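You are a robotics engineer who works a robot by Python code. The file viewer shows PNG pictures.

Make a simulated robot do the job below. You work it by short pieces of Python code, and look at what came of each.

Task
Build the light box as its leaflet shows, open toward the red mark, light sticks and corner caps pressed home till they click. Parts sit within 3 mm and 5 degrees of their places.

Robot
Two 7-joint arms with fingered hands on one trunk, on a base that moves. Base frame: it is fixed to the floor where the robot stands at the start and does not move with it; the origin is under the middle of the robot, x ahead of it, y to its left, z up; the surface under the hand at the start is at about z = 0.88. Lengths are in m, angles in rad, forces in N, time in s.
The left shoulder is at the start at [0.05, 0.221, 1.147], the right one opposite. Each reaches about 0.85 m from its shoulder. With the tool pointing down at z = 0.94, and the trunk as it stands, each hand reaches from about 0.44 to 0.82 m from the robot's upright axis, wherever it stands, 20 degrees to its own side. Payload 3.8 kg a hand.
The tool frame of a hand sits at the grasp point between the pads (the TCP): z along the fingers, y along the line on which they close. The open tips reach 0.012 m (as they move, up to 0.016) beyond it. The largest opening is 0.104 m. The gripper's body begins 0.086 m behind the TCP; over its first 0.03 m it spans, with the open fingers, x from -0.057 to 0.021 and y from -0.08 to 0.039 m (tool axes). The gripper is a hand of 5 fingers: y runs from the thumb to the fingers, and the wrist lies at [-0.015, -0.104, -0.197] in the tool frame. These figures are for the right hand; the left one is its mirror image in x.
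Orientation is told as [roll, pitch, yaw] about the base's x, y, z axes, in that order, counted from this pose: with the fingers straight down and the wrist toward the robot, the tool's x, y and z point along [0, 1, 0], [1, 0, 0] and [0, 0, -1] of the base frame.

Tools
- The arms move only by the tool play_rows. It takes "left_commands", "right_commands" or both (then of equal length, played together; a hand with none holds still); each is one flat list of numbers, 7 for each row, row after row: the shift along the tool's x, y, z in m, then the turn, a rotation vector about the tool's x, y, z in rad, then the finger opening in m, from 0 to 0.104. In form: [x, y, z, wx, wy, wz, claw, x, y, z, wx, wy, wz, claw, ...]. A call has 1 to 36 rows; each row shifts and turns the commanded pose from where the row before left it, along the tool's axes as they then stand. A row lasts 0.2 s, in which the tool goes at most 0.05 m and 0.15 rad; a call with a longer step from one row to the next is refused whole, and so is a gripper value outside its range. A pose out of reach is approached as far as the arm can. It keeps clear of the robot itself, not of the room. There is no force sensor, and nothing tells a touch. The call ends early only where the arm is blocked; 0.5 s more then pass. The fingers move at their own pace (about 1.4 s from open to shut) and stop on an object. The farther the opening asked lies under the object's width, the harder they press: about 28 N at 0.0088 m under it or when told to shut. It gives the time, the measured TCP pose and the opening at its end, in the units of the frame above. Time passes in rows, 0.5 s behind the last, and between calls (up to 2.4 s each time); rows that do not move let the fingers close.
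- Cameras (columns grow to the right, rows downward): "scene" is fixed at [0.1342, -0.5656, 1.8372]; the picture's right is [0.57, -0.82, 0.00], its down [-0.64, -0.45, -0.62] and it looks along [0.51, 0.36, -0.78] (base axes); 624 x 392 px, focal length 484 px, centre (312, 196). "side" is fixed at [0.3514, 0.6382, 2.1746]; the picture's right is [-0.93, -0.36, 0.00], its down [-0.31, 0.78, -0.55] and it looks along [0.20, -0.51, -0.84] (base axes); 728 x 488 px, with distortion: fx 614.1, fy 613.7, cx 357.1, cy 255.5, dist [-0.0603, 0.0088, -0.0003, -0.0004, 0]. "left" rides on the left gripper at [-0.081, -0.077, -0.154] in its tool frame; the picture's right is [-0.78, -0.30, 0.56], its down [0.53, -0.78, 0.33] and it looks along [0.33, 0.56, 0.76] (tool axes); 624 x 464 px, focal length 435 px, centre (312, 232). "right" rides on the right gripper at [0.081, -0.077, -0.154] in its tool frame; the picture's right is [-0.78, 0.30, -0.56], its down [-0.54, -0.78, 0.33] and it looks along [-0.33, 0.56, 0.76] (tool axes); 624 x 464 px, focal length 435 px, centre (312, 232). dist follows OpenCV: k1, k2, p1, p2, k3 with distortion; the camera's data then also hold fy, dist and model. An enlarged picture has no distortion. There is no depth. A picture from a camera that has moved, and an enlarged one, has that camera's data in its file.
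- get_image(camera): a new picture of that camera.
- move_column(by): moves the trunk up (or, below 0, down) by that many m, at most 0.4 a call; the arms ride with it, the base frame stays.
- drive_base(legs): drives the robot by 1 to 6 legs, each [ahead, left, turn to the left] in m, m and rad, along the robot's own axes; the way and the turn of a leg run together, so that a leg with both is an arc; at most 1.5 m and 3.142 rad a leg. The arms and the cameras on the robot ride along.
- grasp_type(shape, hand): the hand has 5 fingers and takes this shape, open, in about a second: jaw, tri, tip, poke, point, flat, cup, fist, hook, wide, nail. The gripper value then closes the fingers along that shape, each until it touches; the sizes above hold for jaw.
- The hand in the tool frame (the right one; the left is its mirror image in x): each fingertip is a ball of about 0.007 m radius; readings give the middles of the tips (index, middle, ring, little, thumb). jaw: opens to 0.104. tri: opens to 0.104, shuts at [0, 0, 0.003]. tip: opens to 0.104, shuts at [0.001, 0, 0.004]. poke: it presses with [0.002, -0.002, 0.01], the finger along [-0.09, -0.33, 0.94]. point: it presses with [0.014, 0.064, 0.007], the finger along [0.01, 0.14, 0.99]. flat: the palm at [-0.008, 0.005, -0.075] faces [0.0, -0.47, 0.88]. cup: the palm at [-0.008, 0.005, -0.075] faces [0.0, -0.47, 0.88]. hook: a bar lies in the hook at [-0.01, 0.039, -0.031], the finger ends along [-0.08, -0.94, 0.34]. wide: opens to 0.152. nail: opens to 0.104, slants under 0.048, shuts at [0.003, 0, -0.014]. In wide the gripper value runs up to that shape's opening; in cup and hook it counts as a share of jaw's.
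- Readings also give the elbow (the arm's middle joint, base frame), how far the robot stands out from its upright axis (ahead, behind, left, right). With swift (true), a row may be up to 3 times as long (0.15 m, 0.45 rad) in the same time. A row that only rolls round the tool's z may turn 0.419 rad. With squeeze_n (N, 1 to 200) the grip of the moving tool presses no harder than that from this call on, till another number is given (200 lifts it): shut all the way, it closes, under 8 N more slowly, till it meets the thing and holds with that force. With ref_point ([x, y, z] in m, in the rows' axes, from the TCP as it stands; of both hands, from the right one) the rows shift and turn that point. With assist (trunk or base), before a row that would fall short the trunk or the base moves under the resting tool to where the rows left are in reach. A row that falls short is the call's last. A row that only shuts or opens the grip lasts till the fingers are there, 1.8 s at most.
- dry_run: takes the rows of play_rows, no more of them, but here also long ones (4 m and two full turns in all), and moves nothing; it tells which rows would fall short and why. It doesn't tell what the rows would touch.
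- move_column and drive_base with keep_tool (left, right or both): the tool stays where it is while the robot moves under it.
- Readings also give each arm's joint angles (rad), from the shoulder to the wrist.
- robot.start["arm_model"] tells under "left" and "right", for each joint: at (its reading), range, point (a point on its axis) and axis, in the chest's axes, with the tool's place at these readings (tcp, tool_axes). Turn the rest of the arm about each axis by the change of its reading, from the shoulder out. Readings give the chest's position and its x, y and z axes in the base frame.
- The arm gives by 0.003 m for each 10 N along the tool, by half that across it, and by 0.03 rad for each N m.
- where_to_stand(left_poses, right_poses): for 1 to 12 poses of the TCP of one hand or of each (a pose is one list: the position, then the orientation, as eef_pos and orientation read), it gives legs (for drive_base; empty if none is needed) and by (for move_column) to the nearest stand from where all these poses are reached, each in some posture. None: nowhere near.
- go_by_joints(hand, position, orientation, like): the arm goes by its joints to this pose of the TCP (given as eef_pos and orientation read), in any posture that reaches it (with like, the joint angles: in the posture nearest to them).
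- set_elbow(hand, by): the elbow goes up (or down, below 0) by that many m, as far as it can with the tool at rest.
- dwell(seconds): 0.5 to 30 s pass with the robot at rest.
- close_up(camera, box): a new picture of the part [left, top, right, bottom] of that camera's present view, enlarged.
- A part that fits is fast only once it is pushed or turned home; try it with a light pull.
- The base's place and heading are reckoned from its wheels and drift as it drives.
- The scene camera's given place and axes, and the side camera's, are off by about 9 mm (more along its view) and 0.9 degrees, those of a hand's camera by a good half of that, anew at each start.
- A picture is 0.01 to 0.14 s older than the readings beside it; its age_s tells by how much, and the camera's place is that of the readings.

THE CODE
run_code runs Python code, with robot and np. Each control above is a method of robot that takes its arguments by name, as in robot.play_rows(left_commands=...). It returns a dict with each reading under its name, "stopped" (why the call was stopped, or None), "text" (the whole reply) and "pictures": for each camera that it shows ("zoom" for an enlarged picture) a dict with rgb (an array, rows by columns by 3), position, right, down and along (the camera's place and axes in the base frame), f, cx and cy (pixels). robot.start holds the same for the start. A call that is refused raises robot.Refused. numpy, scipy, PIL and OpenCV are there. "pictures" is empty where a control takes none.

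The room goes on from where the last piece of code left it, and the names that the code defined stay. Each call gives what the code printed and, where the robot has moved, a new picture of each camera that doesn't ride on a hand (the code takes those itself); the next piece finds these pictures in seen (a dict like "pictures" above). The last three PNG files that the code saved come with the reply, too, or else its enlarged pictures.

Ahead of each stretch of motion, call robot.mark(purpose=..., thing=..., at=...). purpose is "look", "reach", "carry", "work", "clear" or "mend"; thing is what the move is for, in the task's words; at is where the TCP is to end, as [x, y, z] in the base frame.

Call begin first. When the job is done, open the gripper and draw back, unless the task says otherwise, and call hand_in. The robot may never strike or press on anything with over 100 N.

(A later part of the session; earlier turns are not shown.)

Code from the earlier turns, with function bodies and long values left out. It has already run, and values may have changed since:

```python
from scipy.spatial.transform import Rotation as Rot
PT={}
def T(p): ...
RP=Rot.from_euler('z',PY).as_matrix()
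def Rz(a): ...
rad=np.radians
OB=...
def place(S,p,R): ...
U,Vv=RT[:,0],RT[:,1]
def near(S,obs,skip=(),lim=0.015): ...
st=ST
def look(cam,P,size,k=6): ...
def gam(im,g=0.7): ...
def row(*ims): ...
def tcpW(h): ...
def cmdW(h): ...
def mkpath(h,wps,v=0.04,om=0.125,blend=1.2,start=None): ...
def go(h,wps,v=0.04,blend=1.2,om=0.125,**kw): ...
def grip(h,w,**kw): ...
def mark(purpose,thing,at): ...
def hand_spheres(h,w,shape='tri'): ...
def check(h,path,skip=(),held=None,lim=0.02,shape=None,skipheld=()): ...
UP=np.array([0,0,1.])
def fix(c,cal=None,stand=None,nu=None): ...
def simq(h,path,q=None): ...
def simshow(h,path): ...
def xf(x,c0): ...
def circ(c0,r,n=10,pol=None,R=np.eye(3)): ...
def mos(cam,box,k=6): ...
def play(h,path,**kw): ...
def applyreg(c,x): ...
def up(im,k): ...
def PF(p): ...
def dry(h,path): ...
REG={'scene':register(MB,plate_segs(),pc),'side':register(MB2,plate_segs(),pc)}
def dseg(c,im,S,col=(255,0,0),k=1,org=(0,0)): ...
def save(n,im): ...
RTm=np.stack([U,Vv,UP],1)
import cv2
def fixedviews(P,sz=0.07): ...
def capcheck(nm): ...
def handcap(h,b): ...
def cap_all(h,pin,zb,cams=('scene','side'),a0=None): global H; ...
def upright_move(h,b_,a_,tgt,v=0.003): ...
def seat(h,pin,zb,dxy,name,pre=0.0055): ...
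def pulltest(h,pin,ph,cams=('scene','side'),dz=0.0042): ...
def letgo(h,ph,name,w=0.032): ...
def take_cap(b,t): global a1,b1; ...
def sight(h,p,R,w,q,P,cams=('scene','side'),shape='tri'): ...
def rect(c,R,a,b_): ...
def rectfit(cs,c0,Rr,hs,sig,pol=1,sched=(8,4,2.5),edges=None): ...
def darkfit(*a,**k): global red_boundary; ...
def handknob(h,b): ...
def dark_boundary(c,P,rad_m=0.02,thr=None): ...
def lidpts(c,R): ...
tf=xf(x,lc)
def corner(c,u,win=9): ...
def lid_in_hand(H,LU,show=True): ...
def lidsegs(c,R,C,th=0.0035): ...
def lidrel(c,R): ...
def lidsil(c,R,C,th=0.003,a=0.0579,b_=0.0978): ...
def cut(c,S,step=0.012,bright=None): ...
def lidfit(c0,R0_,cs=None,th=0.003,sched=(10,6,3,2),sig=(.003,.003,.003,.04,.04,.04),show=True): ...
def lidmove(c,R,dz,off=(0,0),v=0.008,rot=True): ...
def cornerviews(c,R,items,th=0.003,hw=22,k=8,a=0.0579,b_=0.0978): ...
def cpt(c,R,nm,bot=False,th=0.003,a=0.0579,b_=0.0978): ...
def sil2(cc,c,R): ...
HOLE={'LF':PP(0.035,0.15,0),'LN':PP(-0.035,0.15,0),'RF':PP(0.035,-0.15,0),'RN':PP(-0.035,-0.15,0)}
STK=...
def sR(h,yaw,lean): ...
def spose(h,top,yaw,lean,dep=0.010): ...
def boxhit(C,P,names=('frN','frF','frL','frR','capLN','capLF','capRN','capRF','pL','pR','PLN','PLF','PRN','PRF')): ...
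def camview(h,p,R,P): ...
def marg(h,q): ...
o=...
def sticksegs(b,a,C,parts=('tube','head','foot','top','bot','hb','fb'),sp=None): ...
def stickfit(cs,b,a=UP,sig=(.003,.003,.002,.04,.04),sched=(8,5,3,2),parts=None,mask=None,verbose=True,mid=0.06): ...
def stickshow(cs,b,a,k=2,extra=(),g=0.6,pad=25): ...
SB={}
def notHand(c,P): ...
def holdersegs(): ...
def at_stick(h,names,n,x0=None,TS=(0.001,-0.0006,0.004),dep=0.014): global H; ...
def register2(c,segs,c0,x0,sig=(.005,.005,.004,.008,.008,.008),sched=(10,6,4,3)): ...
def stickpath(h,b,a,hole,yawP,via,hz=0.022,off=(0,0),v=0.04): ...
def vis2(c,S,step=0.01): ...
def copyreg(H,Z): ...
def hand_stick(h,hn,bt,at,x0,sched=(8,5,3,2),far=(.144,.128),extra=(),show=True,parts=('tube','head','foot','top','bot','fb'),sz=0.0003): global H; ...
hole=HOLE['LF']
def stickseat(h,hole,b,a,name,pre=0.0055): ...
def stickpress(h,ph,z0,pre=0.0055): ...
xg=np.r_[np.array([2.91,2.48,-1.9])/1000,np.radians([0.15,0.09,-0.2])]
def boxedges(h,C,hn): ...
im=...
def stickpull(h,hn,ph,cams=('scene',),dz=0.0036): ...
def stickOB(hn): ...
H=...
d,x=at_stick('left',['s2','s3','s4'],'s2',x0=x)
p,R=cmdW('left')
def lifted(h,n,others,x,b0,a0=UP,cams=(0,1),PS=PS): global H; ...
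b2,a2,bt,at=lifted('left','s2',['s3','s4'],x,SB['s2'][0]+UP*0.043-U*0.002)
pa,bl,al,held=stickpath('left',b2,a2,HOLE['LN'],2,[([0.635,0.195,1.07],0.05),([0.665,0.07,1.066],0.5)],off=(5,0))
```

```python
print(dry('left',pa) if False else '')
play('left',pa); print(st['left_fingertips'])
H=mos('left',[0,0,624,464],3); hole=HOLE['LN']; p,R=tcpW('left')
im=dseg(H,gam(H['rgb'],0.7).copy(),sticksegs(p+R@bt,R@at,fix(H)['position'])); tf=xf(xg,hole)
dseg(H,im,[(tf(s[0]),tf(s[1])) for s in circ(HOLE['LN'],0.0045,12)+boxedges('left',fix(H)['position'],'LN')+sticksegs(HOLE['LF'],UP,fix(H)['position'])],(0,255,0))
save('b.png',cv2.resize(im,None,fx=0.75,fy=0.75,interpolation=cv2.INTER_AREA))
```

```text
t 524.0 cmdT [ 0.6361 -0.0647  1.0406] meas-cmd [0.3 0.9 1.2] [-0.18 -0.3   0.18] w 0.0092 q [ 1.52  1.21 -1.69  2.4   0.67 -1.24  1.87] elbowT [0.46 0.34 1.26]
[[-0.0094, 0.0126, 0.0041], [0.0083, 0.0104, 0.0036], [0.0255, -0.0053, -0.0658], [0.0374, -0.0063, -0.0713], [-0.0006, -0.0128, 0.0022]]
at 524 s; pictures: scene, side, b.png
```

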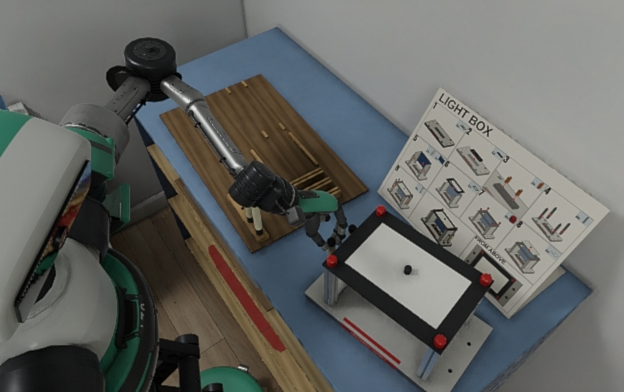

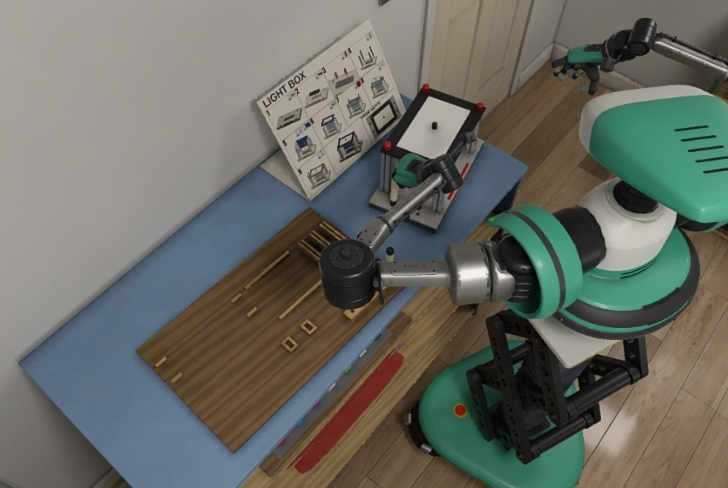

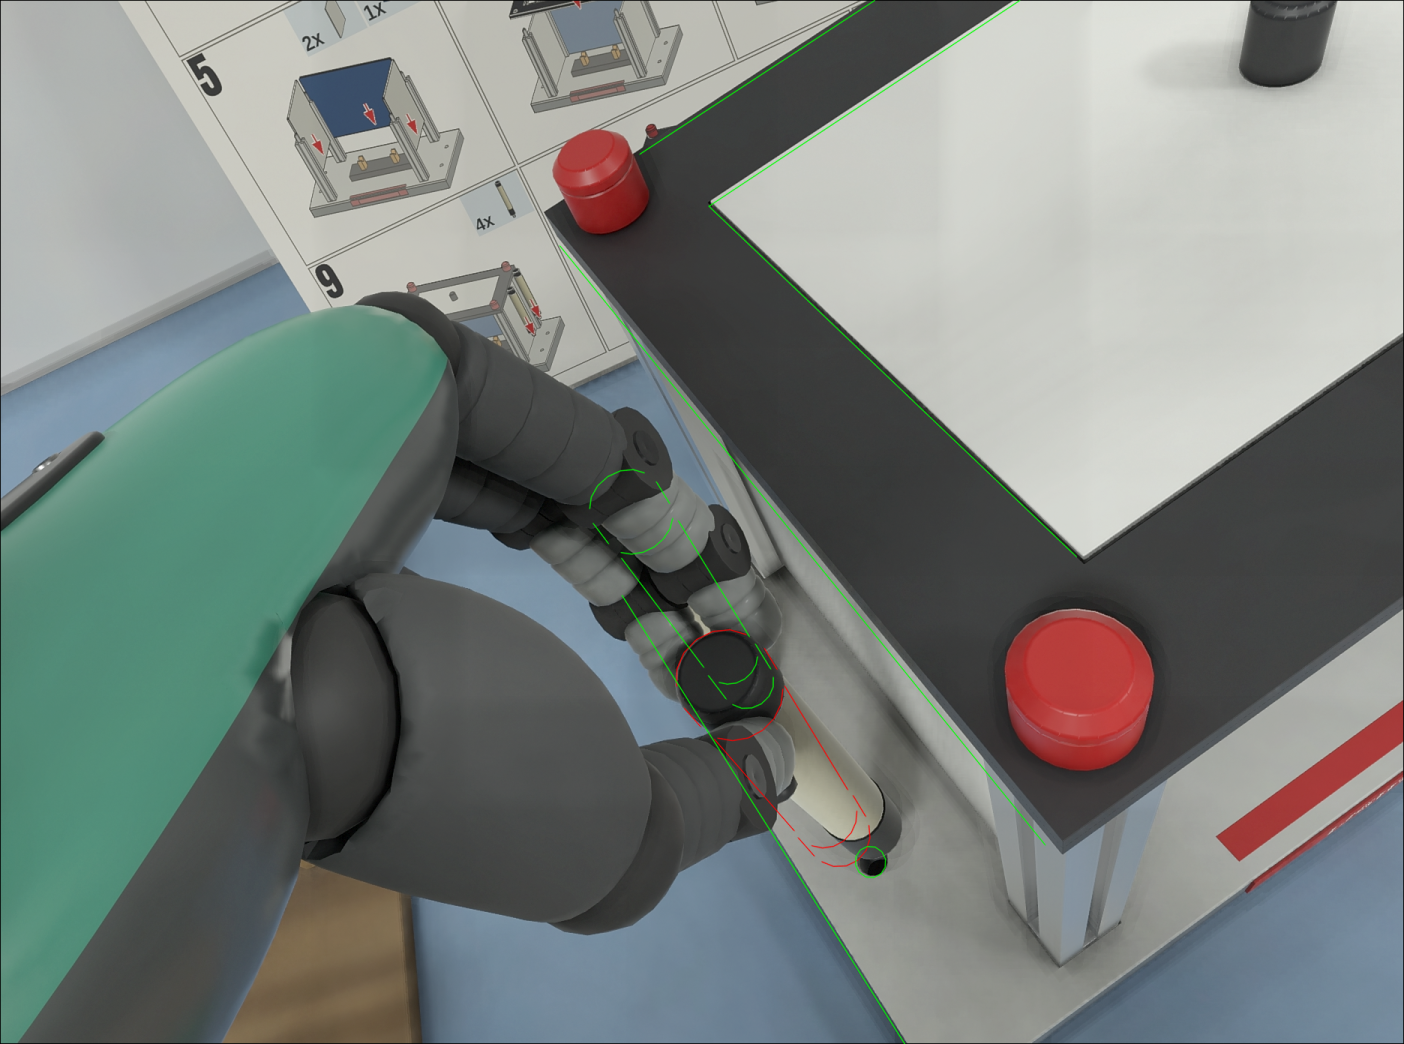

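```python
def retilt(bt,at,dx,dy=0):
    top=bt+at*0.106; b_=bt+np.array([dx,dy,0]); a_=(top-b_)/np.linalg.norm(top-b_); return top-a_*0.106,a_
bt,at=retilt(bt,at,-0.009,0.001)
rs=[PT['P_red'+k] for k in('FL','FR','NR','NL')]; print([PF(v) for v in rs]); mid=np.mean(rs,0)
def stripe(s):
    P=[v for v in rs if PF(v)[1]*s>0]; e=-RP[:,1]*s*0.035
    return [(P[0],P[1],(mid,-1))]*3+[(P[0],P[0]+e,(mid,-1)),(P[1],P[1]+e,(mid,-1))]*2
b,a,bt,at,xh=hand_stick('left','LN',bt,at,xg,sched=(14,10,6,3,2),far=None,extra=stripe(1))
Z=look('left',hole,0.035,6); copyreg(H,Z); k=4; im=up(gam(Z['rgb'],0.6),k).copy()
dseg(Z,im,circ(hole,0.00445,32),(0,255,0),k)
c=look('scene',b+UP*0.09,0.1); applyreg(c,REG['scene']); save('b.png',row(im,stickshow([c],b,a,k=3)))
```

```text
[array([-82.04,  69.83,  -0.04]), array([-82.27, -69.85,  -0.05]), array([-89.61, -70.17,   0.  ]), array([-89.7 ,  69.72,  -0.02])]
fit [ 2.29  1.77 -0.48] [ 0.15  0.09 -0.17] sd [0.06 0.03 0.06 0.02 0.09 0.03] [(468, 0.23)]
foot [ 2.5  -4.77 22.06] pin tip [ 2.19 -5.68 10.1 ] tilt [1.49 4.33] in tool [ 27.2  -3.8 108.2]
at 524 s; pictures: a.png, b.png
```

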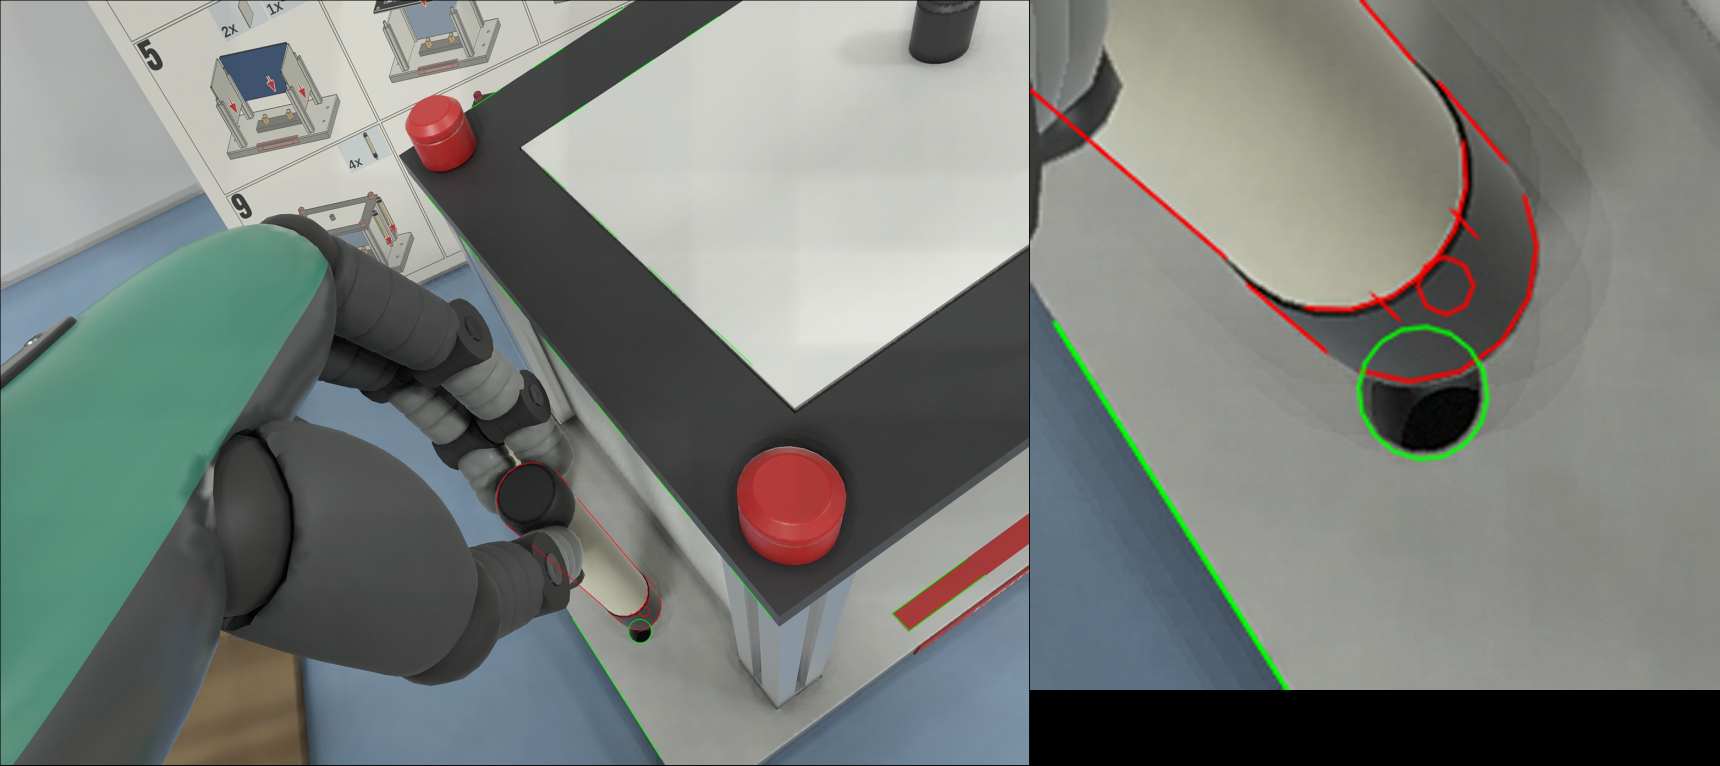

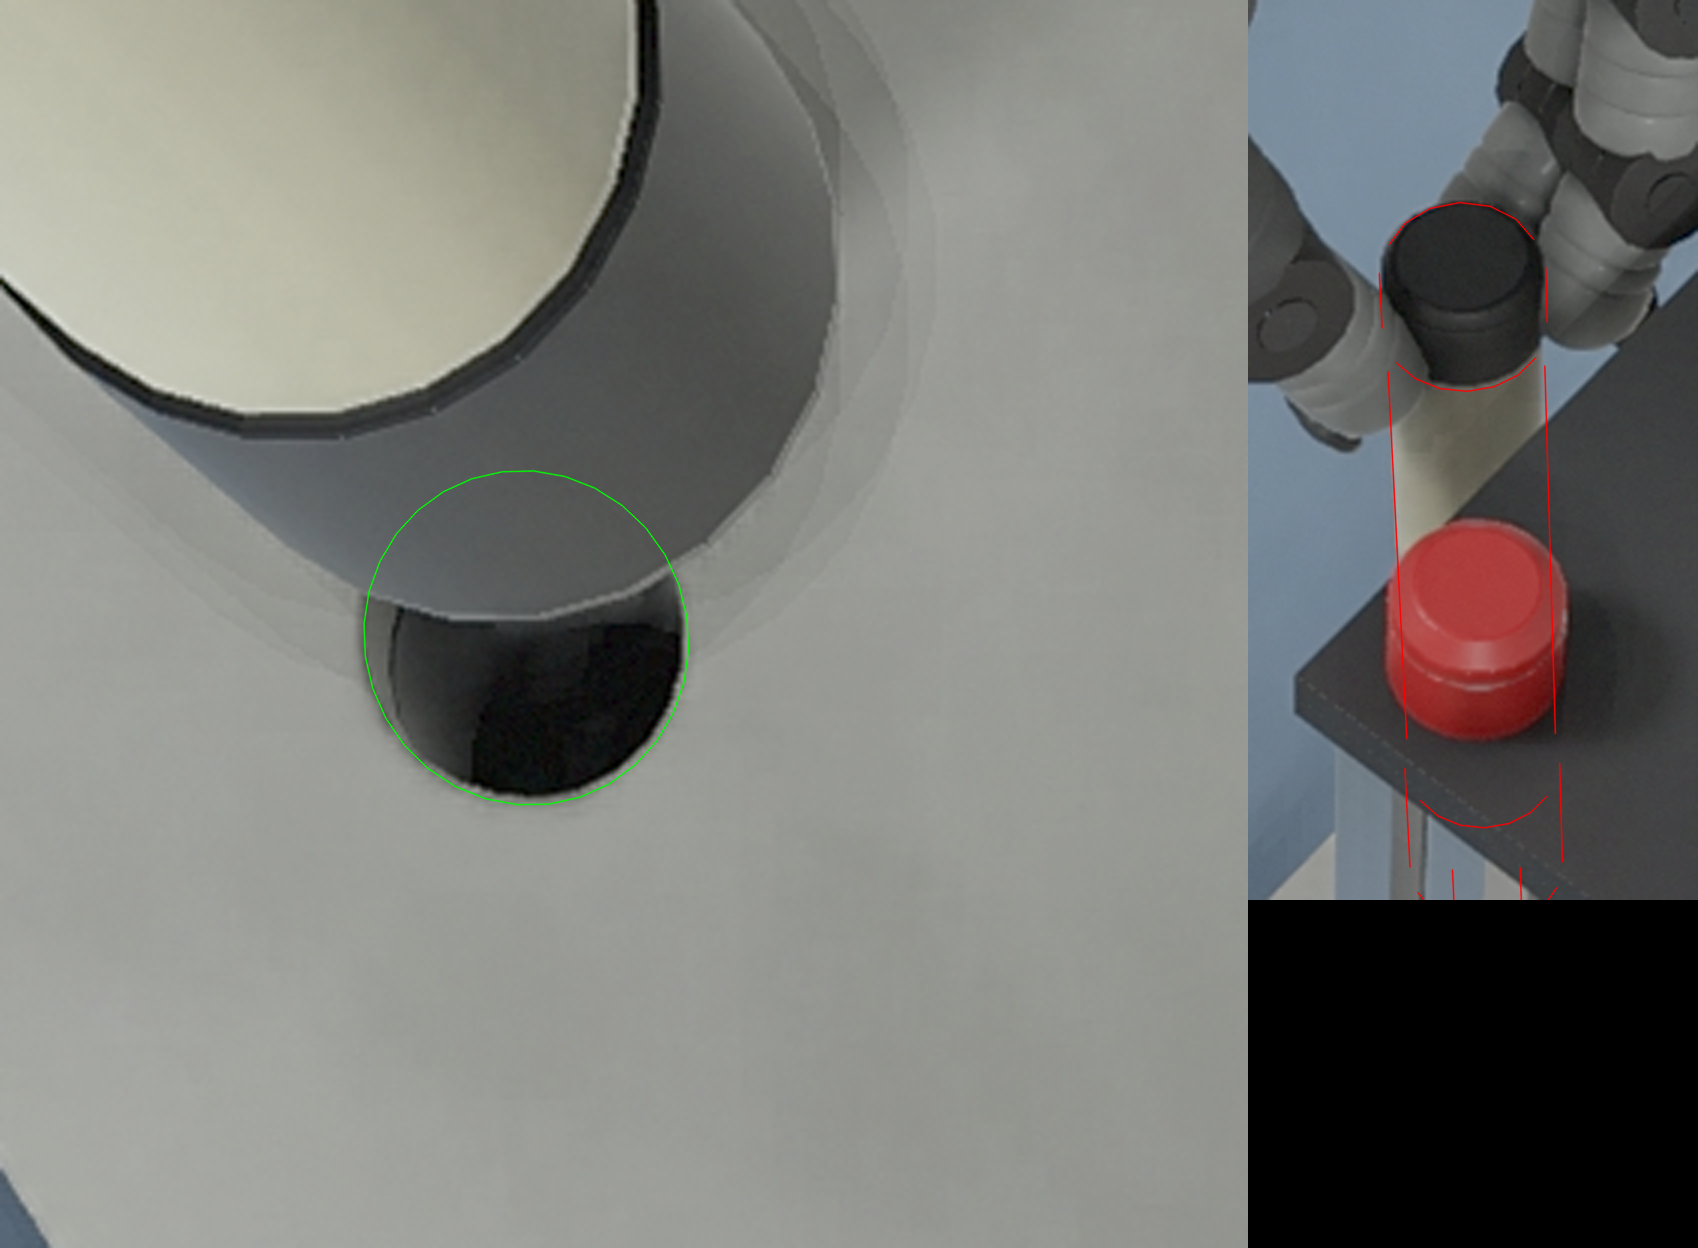

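```python
p,R=cmdW('left'); M=Rot.align_vectors([UP],[a])[0].as_matrix()
for dy in(0,5,8):
    M2=Rz(rad(dy))@M; R2=M2@R; pt=hole-R2@bt
    pa=mkpath('left',[(hole+UP*0.0135+M2@(p-b),R2,None),(hole-UP*0.006+M2@(p-b),R2,None)]); o=simq('left',pa)
    print(dy,near(place(hand_spheres('left',0.032,'tri'),pt,R2),OB,lim=0.025),near(place(hand_spheres('left',0.032,'tri'),pt+UP*0.02,R2),OB,lim=0.025),[marg('left',q[0]) for q in o][-1],o[-1][0].round(2))
```

```text
0 {'frL': 6.8, 'pL': 14.5, 'stLF': 20.0, 'PLN': 23.7} {'frL': 4.9, 'pL': 14.5, 'frN': 23.5, 'PLN': 23.7} (0.16, 4) [ 1.49  1.11 -1.74  2.36  0.62 -1.31  1.89]
5 {'frL': 9.8, 'pL': 16.4, 'stLF': 20.7, 'PLN': 21.7, 'frN': 23.8} {'frL': 7.4, 'pL': 16.4, 'frN': 21.1, 'PLN': 21.7} (0.16, 4) [ 1.48  1.07 -1.73  2.35  0.61 -1.4   1.98]
8 {'frL': 11.5, 'pL': 17.6, 'PLN': 20.5, 'stLF': 21.4, 'frN': 22.3} {'frL': 8.9, 'pL': 17.6, 'frN': 19.6, 'PLN': 20.5, 'capLN': 23.7} (0.16, 4) [ 1.48  1.04 -1.73  2.35  0.62 -1.45  2.03]
at 524 s; pictures: none, as the robot has not moved
```

```python
M2=Rz(rad(6))@M
go('left',[(hole+UP*0.0142+M2@(p-b),M2@R,None,0.004)],blend=0.7,om=0.04); print(st['left_fingertips'])
b,a,bt,at,xh=hand_stick('left','LN',bt,at,xh,sched=(14,10,6,3,2),far=None,extra=stripe(1))
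c=look('scene',b+UP*0.09,0.1); applyreg(c,REG['scene']); save('b.png',stickshow([c],b,a,k=3))
```

```text
t 525.3 cmdT [ 0.6316 -0.0694  1.0333] meas-cmd [0.8 0.4 0.7] [-0.45 -0.52  0.28] w 0.0083 q [ 1.51  1.08 -1.7   2.38  0.66 -1.44  1.98] elbowT [0.49 0.31 1.26]
[[-0.0094, 0.0126, 0.0041], [0.0094, 0.01, 0.0041], [0.0255, -0.0053, -0.0658], [0.0374, -0.0063, -0.0713], [-0.0008, -0.0131, 0.0027]]
fit [ 2.54  2.22 -0.87] [ 0.19  0.1  -0.03] sd [0.05 0.03 0.05 0.02 0.09 0.02] [(472, 0.28)]
foot [-0.18  2.06 14.22] pin tip [-0.19  2.32  2.22] tilt [ 0.04 -1.26] in tool [ 29.9  -4.4 107.9]
at 525 s; pictures: scene, side, a.png, b.png
```

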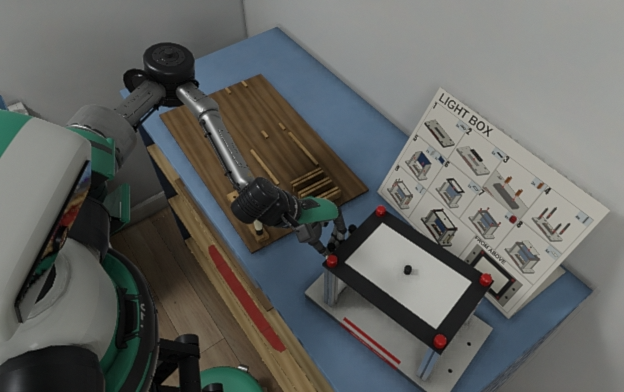

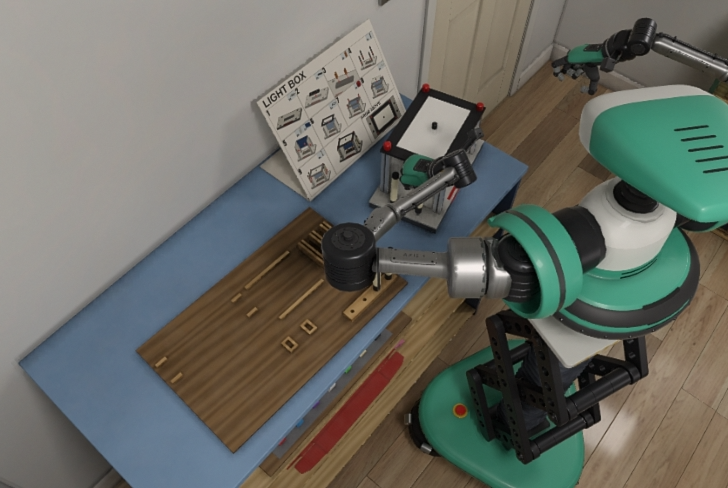

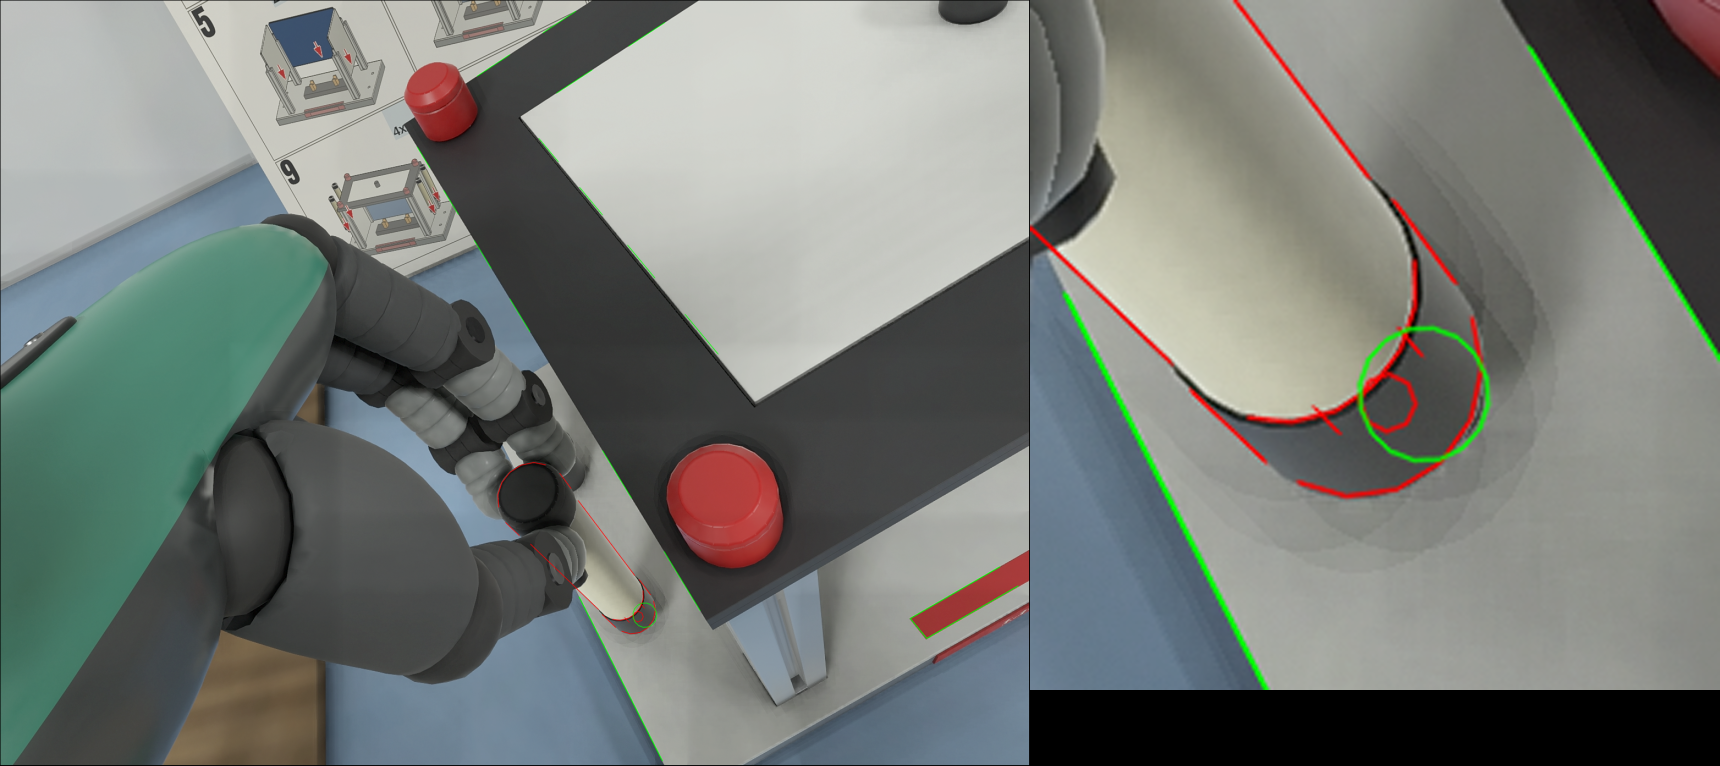

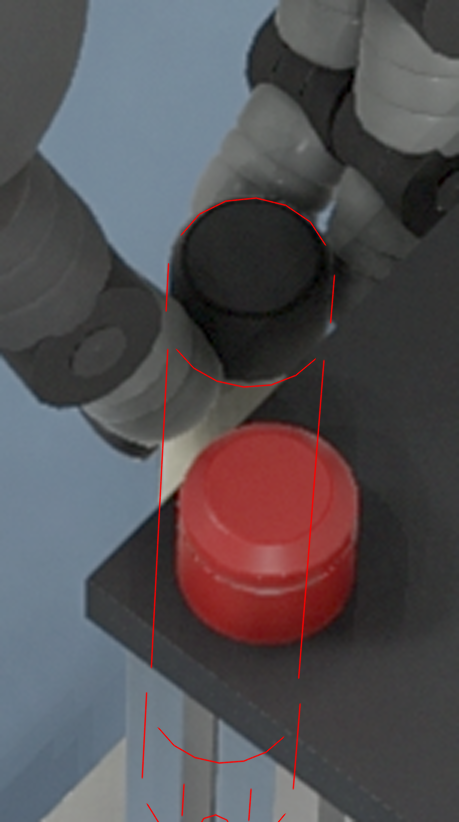

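```python
p,R=cmdW('left'); go('left',[(p+RP@np.array([0.0002,-0.0023,-0.0015]),None,None,0.002)],blend=0.5); print(st['left_fingertips'])
b,a,bt,at,xh=hand_stick('left','LN',bt,at,xh,sched=(14,10,6,3,2),far=None,extra=stripe(1))
```

```text
t 526.4 cmdT [ 0.6324 -0.0716  1.0318] meas-cmd [0.2 0.5 1.4] [-0.44 -0.46  0.26] w 0.0083 q [ 1.51  1.06 -1.7   2.37  0.66 -1.44  1.98] elbowT [0.49 0.31 1.26]
[[-0.0094, 0.0126, 0.0041], [0.0094, 0.01, 0.0041], [0.0255, -0.0053, -0.0658], [0.0374, -0.0063, -0.0713], [-0.0008, -0.0131, 0.0027]]
fit [ 1.45  2.56 -0.56] [ 0.15  0.16 -0.3 ] sd [0.06 0.03 0.05 0.02 0.09 0.02] [(453, 0.31)]
foot [ 0.92 -0.49 12.3 ] pin tip [ 0.89 -0.22  0.31] tilt [ 0.11 -1.29] in tool [ 30.   -4.3 108.2]
at 526 s; pictures: scene, side, a.png
```

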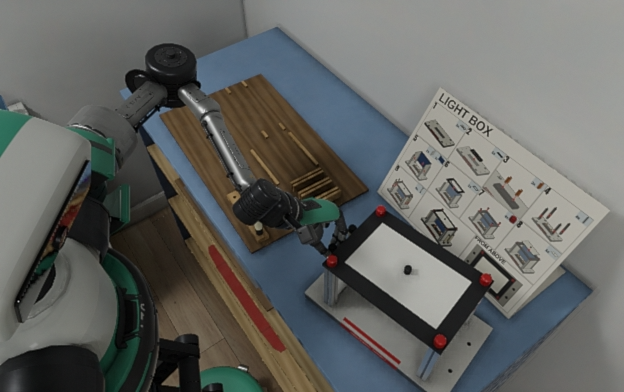

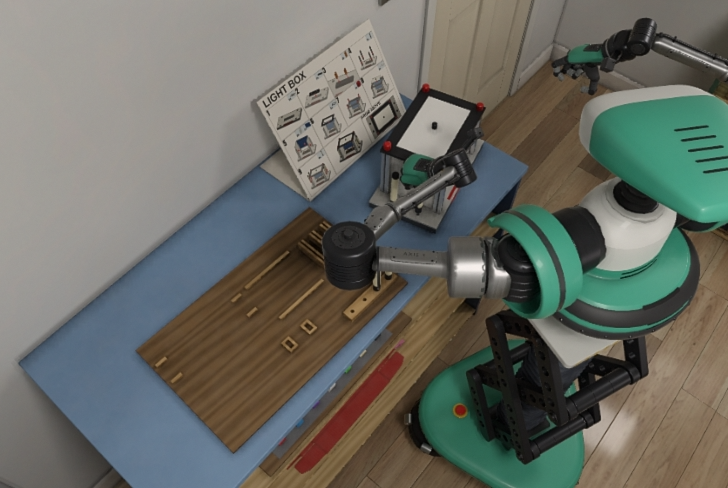

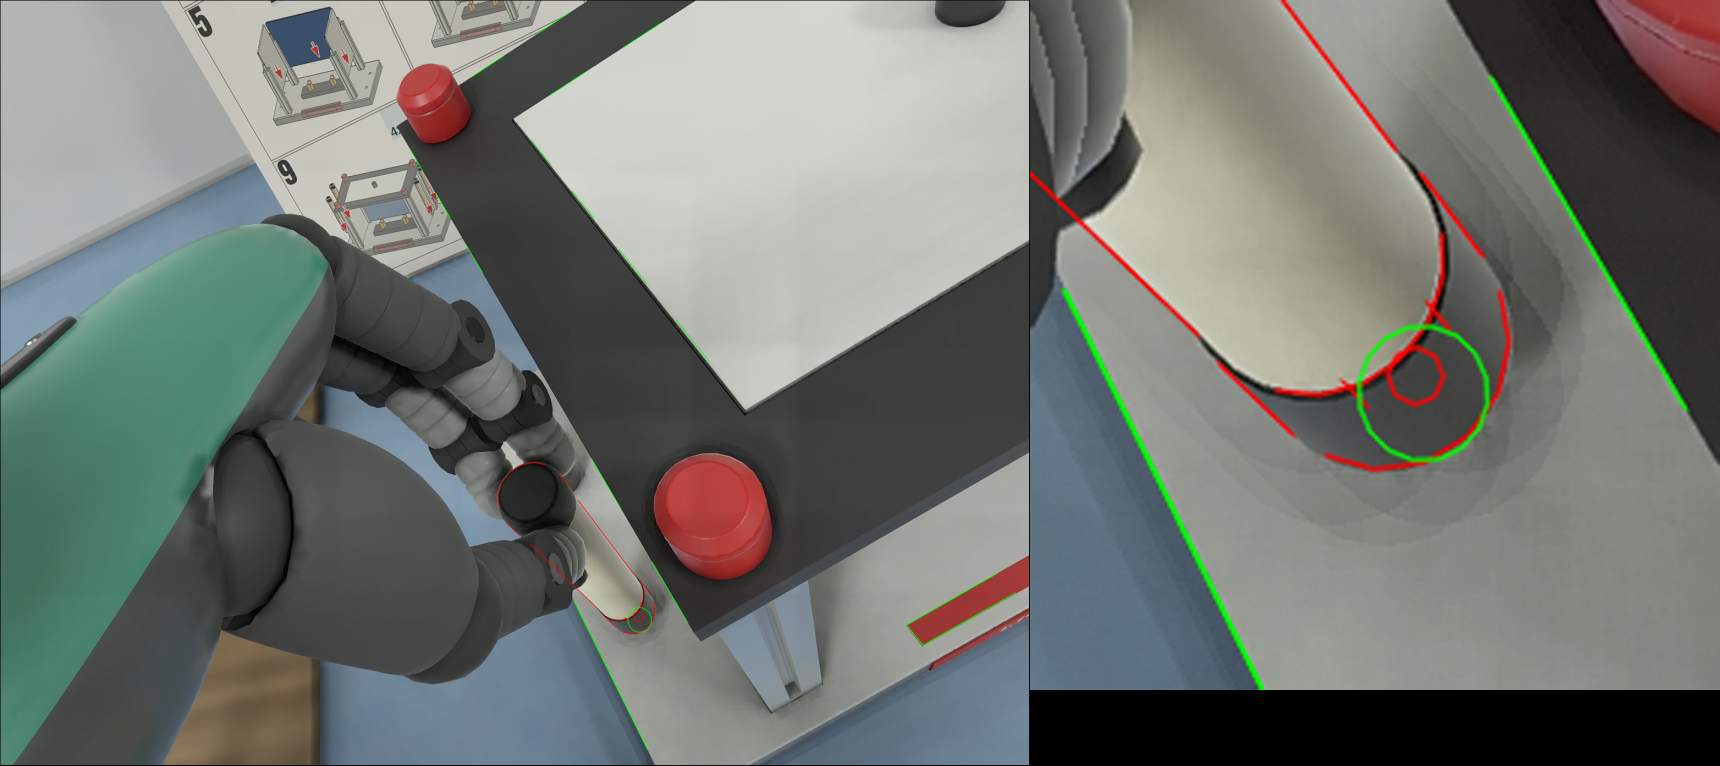

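```python
p,R=cmdW('left'); d=RP@np.array([-0.0005,0.0,0]); mark('work','second light stick',p-UP*0.013)
go('left',[(p+d-UP*0.0003,None,None,0.002),(p+d-UP*0.005,None,None,0.002)],blend=0.4)
b,a,bt,at,xh=hand_stick('left','LN',bt,at,xh,sched=(14,10,6,3,2),far=None,extra=stripe(1))
```

```text
t 527.6 cmdT [ 0.6319 -0.0717  1.0268] meas-cmd [0.2 0.3 3.9] [-0.55 -0.5   0.35] w 0.0098 q [ 1.5   1.06 -1.7   2.37  0.65 -1.44  1.99] elbowT [0.49 0.31 1.26]
fit [1.77 2.55 0.22] [ 0.24  0.31 -0.18] sd [0.05 0.03 0.06 0.02 0.11 0.02] [(453, 0.28)]
foot [ 1.2  -3.18  9.94] pin tip [ 1.21 -3.36 -2.06] tilt [-0.06  0.84] in tool [ 27.6  -3.1 109. ]
at 528 s; pictures: scene, side, a.png
```

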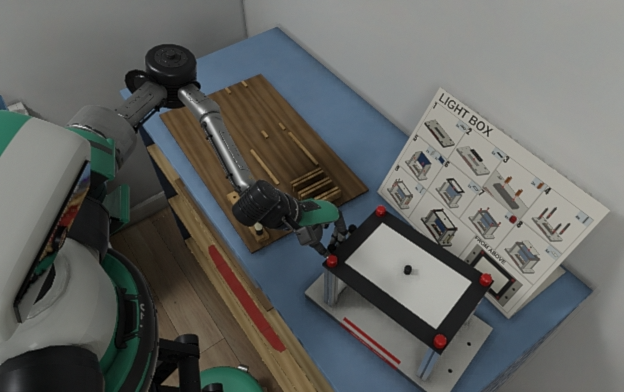

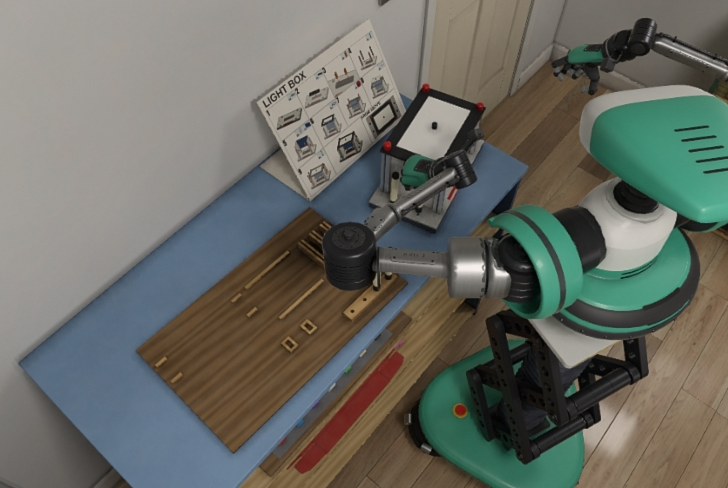

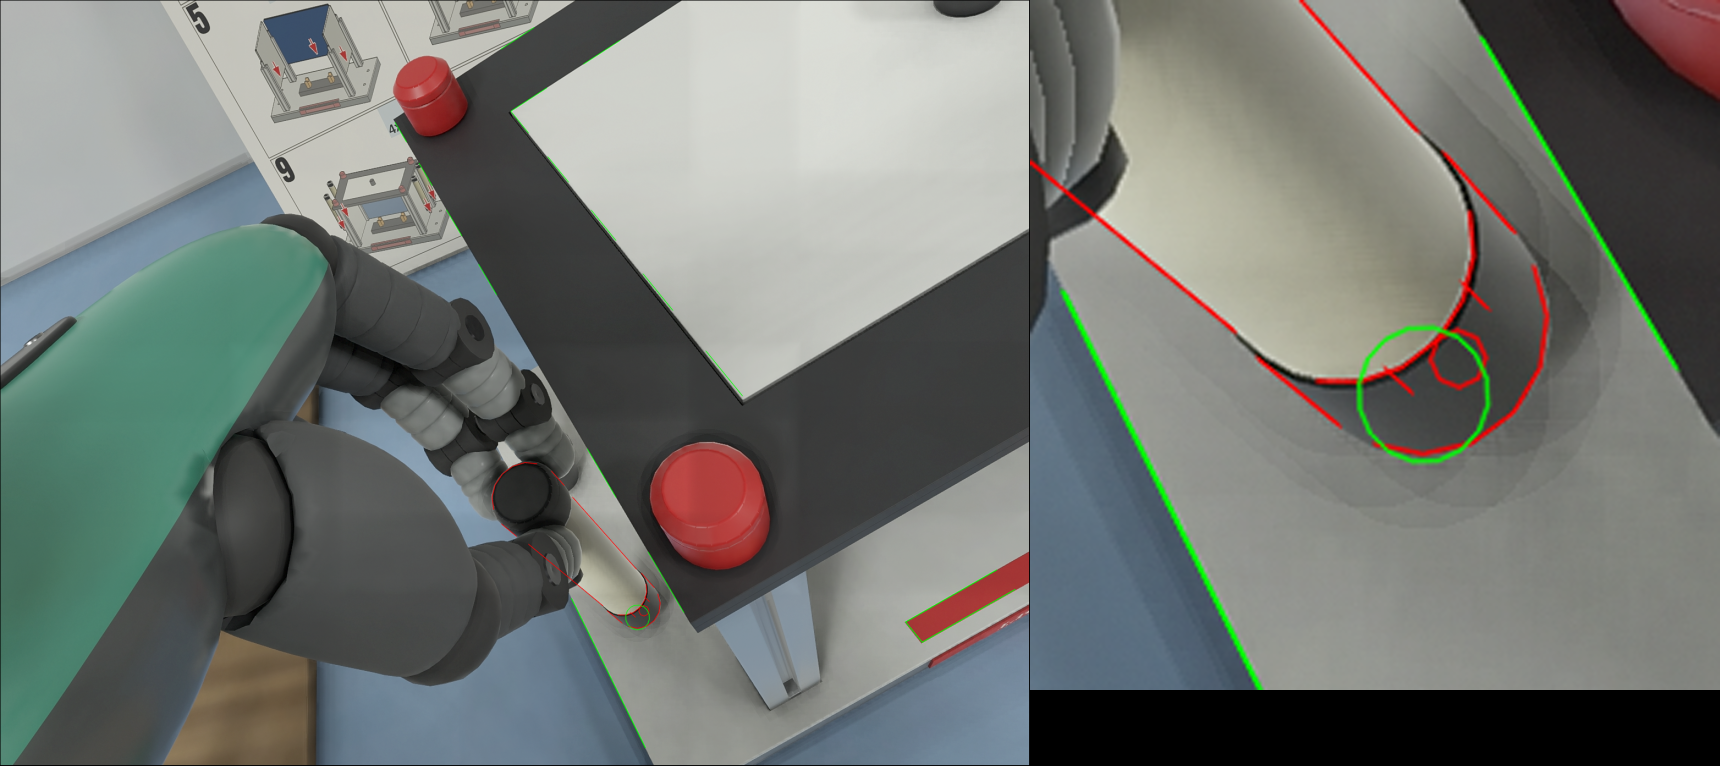

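```python
print(st['left_fingertips'])
p,R=cmdW('left'); mark('mend','second light stick',p+UP*0.005)
go('left',[(p+UP*0.0042,None,None,0.003),(p+UP*0.0046+RP@np.array([-0.0008,0.0032,0]),None,None,0.003)],blend=0.4); print(st['left_fingertips'])
b,a,bt,at,xh=hand_stick('left','LN',bt,at,xh,sched=(14,10,6,3,2),far=None,extra=stripe(1))
```

```text
[[-0.0077, 0.0121, 0.0042], [0.01, 0.0089, 0.0044], [0.0255, -0.0053, -0.0658], [0.0374, -0.0063, -0.0713], [0.0008, -0.0131, 0.0027]]
t 528.8 cmdT [ 0.6303 -0.0689  1.0314] meas-cmd [ 0.8 -0.   1.8] [-0.43 -0.47  0.33] w 0.0111 q [ 1.5   1.08 -1.69  2.38  0.65 -1.44  1.98] elbowT [0.49 0.31 1.26]
[[-0.0093, 0.0116, 0.0033], [0.01, 0.0089, 0.0044], [0.0255, -0.0053, -0.0658], [0.0374, -0.0063, -0.0713], [0.0, -0.0142, 0.003]]
fit [ 2.11  2.55 -0.8 ] [ 0.14  0.21 -0.18] sd [0.05 0.03 0.05 0.02 0.1  0.02] [(496, 0.27)]
foot [ 0.58 -0.82 11.93] pin tip [ 0.68 -1.01 -0.07] tilt [-0.48  0.95] in tool [ 27.1  -2.5 109.4]
at 529 s; pictures: scene, side, a.png
```

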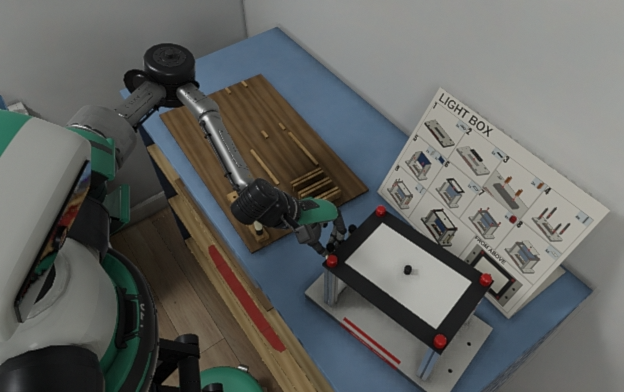

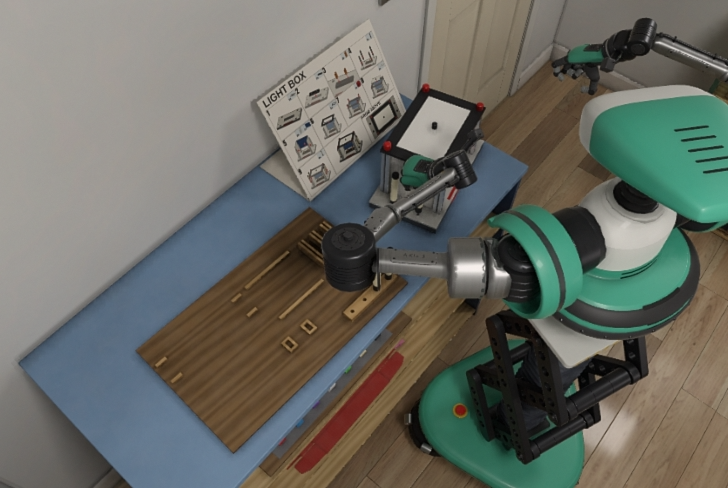

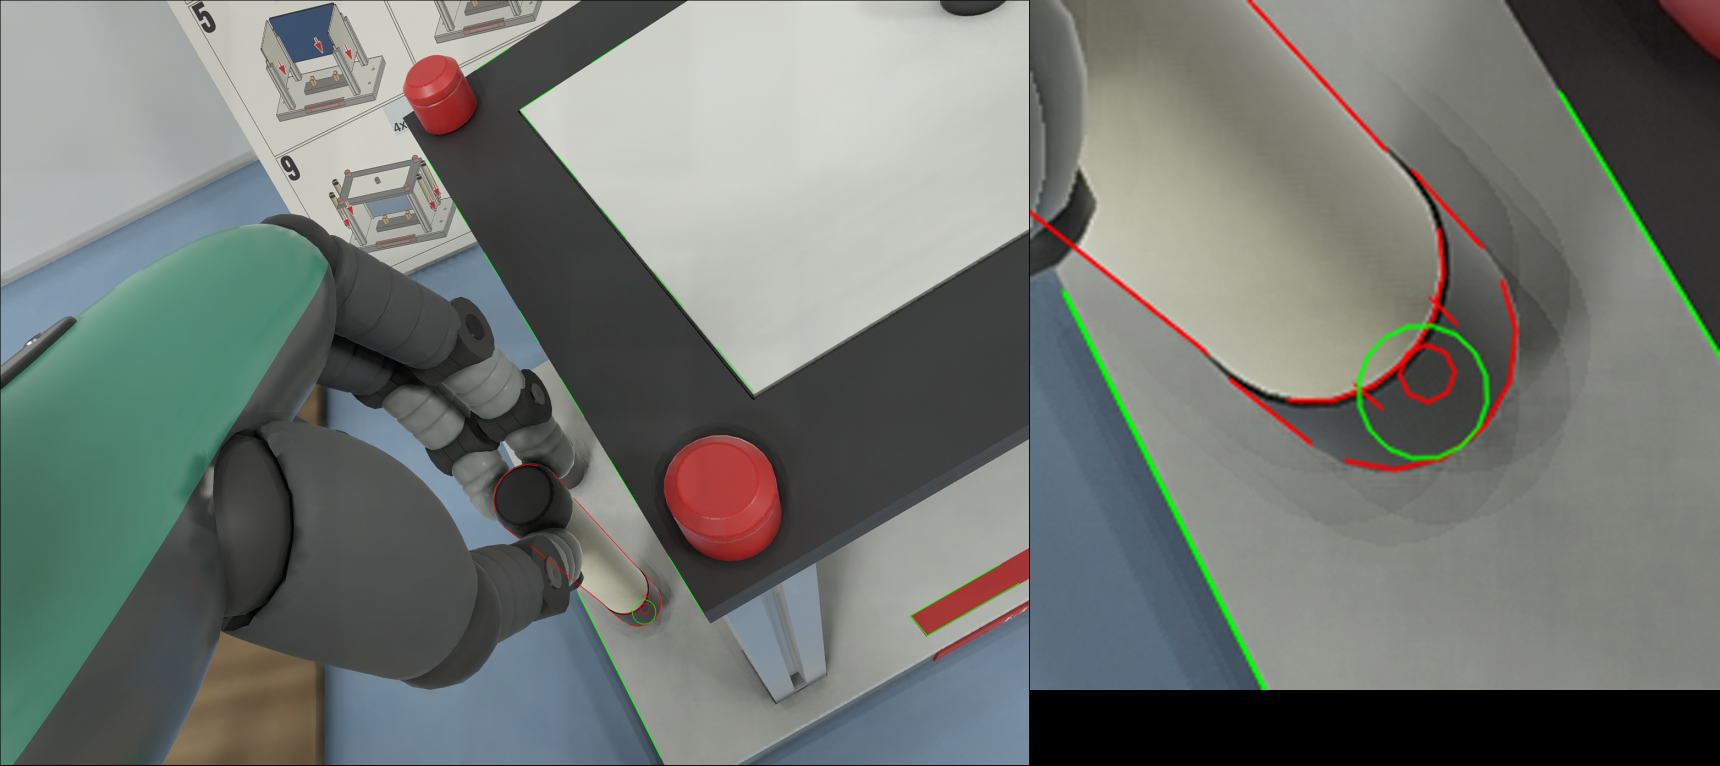

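```python
p,R=cmdW('left'); d=RP@np.array([-0.0006,0.0009,0]); mark('work','second light stick',p-UP*0.013)
go('left',[(p+d,None,None,0.002),(p+d-UP*0.0045,None,None,0.0025)],blend=0.35); print(st['left_fingertips'])
b,a,bt,at,xh=hand_stick('left','LN',bt,at,xh,sched=(14,10,6,3,2),far=None,extra=stripe(1))
```

```text
t 530.3 cmdT [ 0.6295 -0.0682  1.0269] meas-cmd [ 0.9 -0.3  1.8] [-0.49 -0.55  0.32] w 0.011 q [ 1.49  1.08 -1.7   2.38  0.64 -1.44  1.99] elbowT [0.49 0.31 1.25]
[[-0.0093, 0.0116, 0.0033], [0.01, 0.0089, 0.0044], [0.0255, -0.0053, -0.0658], [0.0374, -0.0063, -0.0713], [0.0, -0.0142, 0.003]]
fit [ 1.79  2.53 -0.78] [ 0.15  0.23 -0.21] sd [0.05 0.03 0.05 0.02 0.11 0.02] [(491, 0.25)]
foot [0.63 0.31 7.22] pin tip [ 0.76  0.13 -4.78] tilt [-0.61  0.86] in tool [ 27.5  -2.4 109.5]
at 530 s; pictures: scene, side, a.png
```

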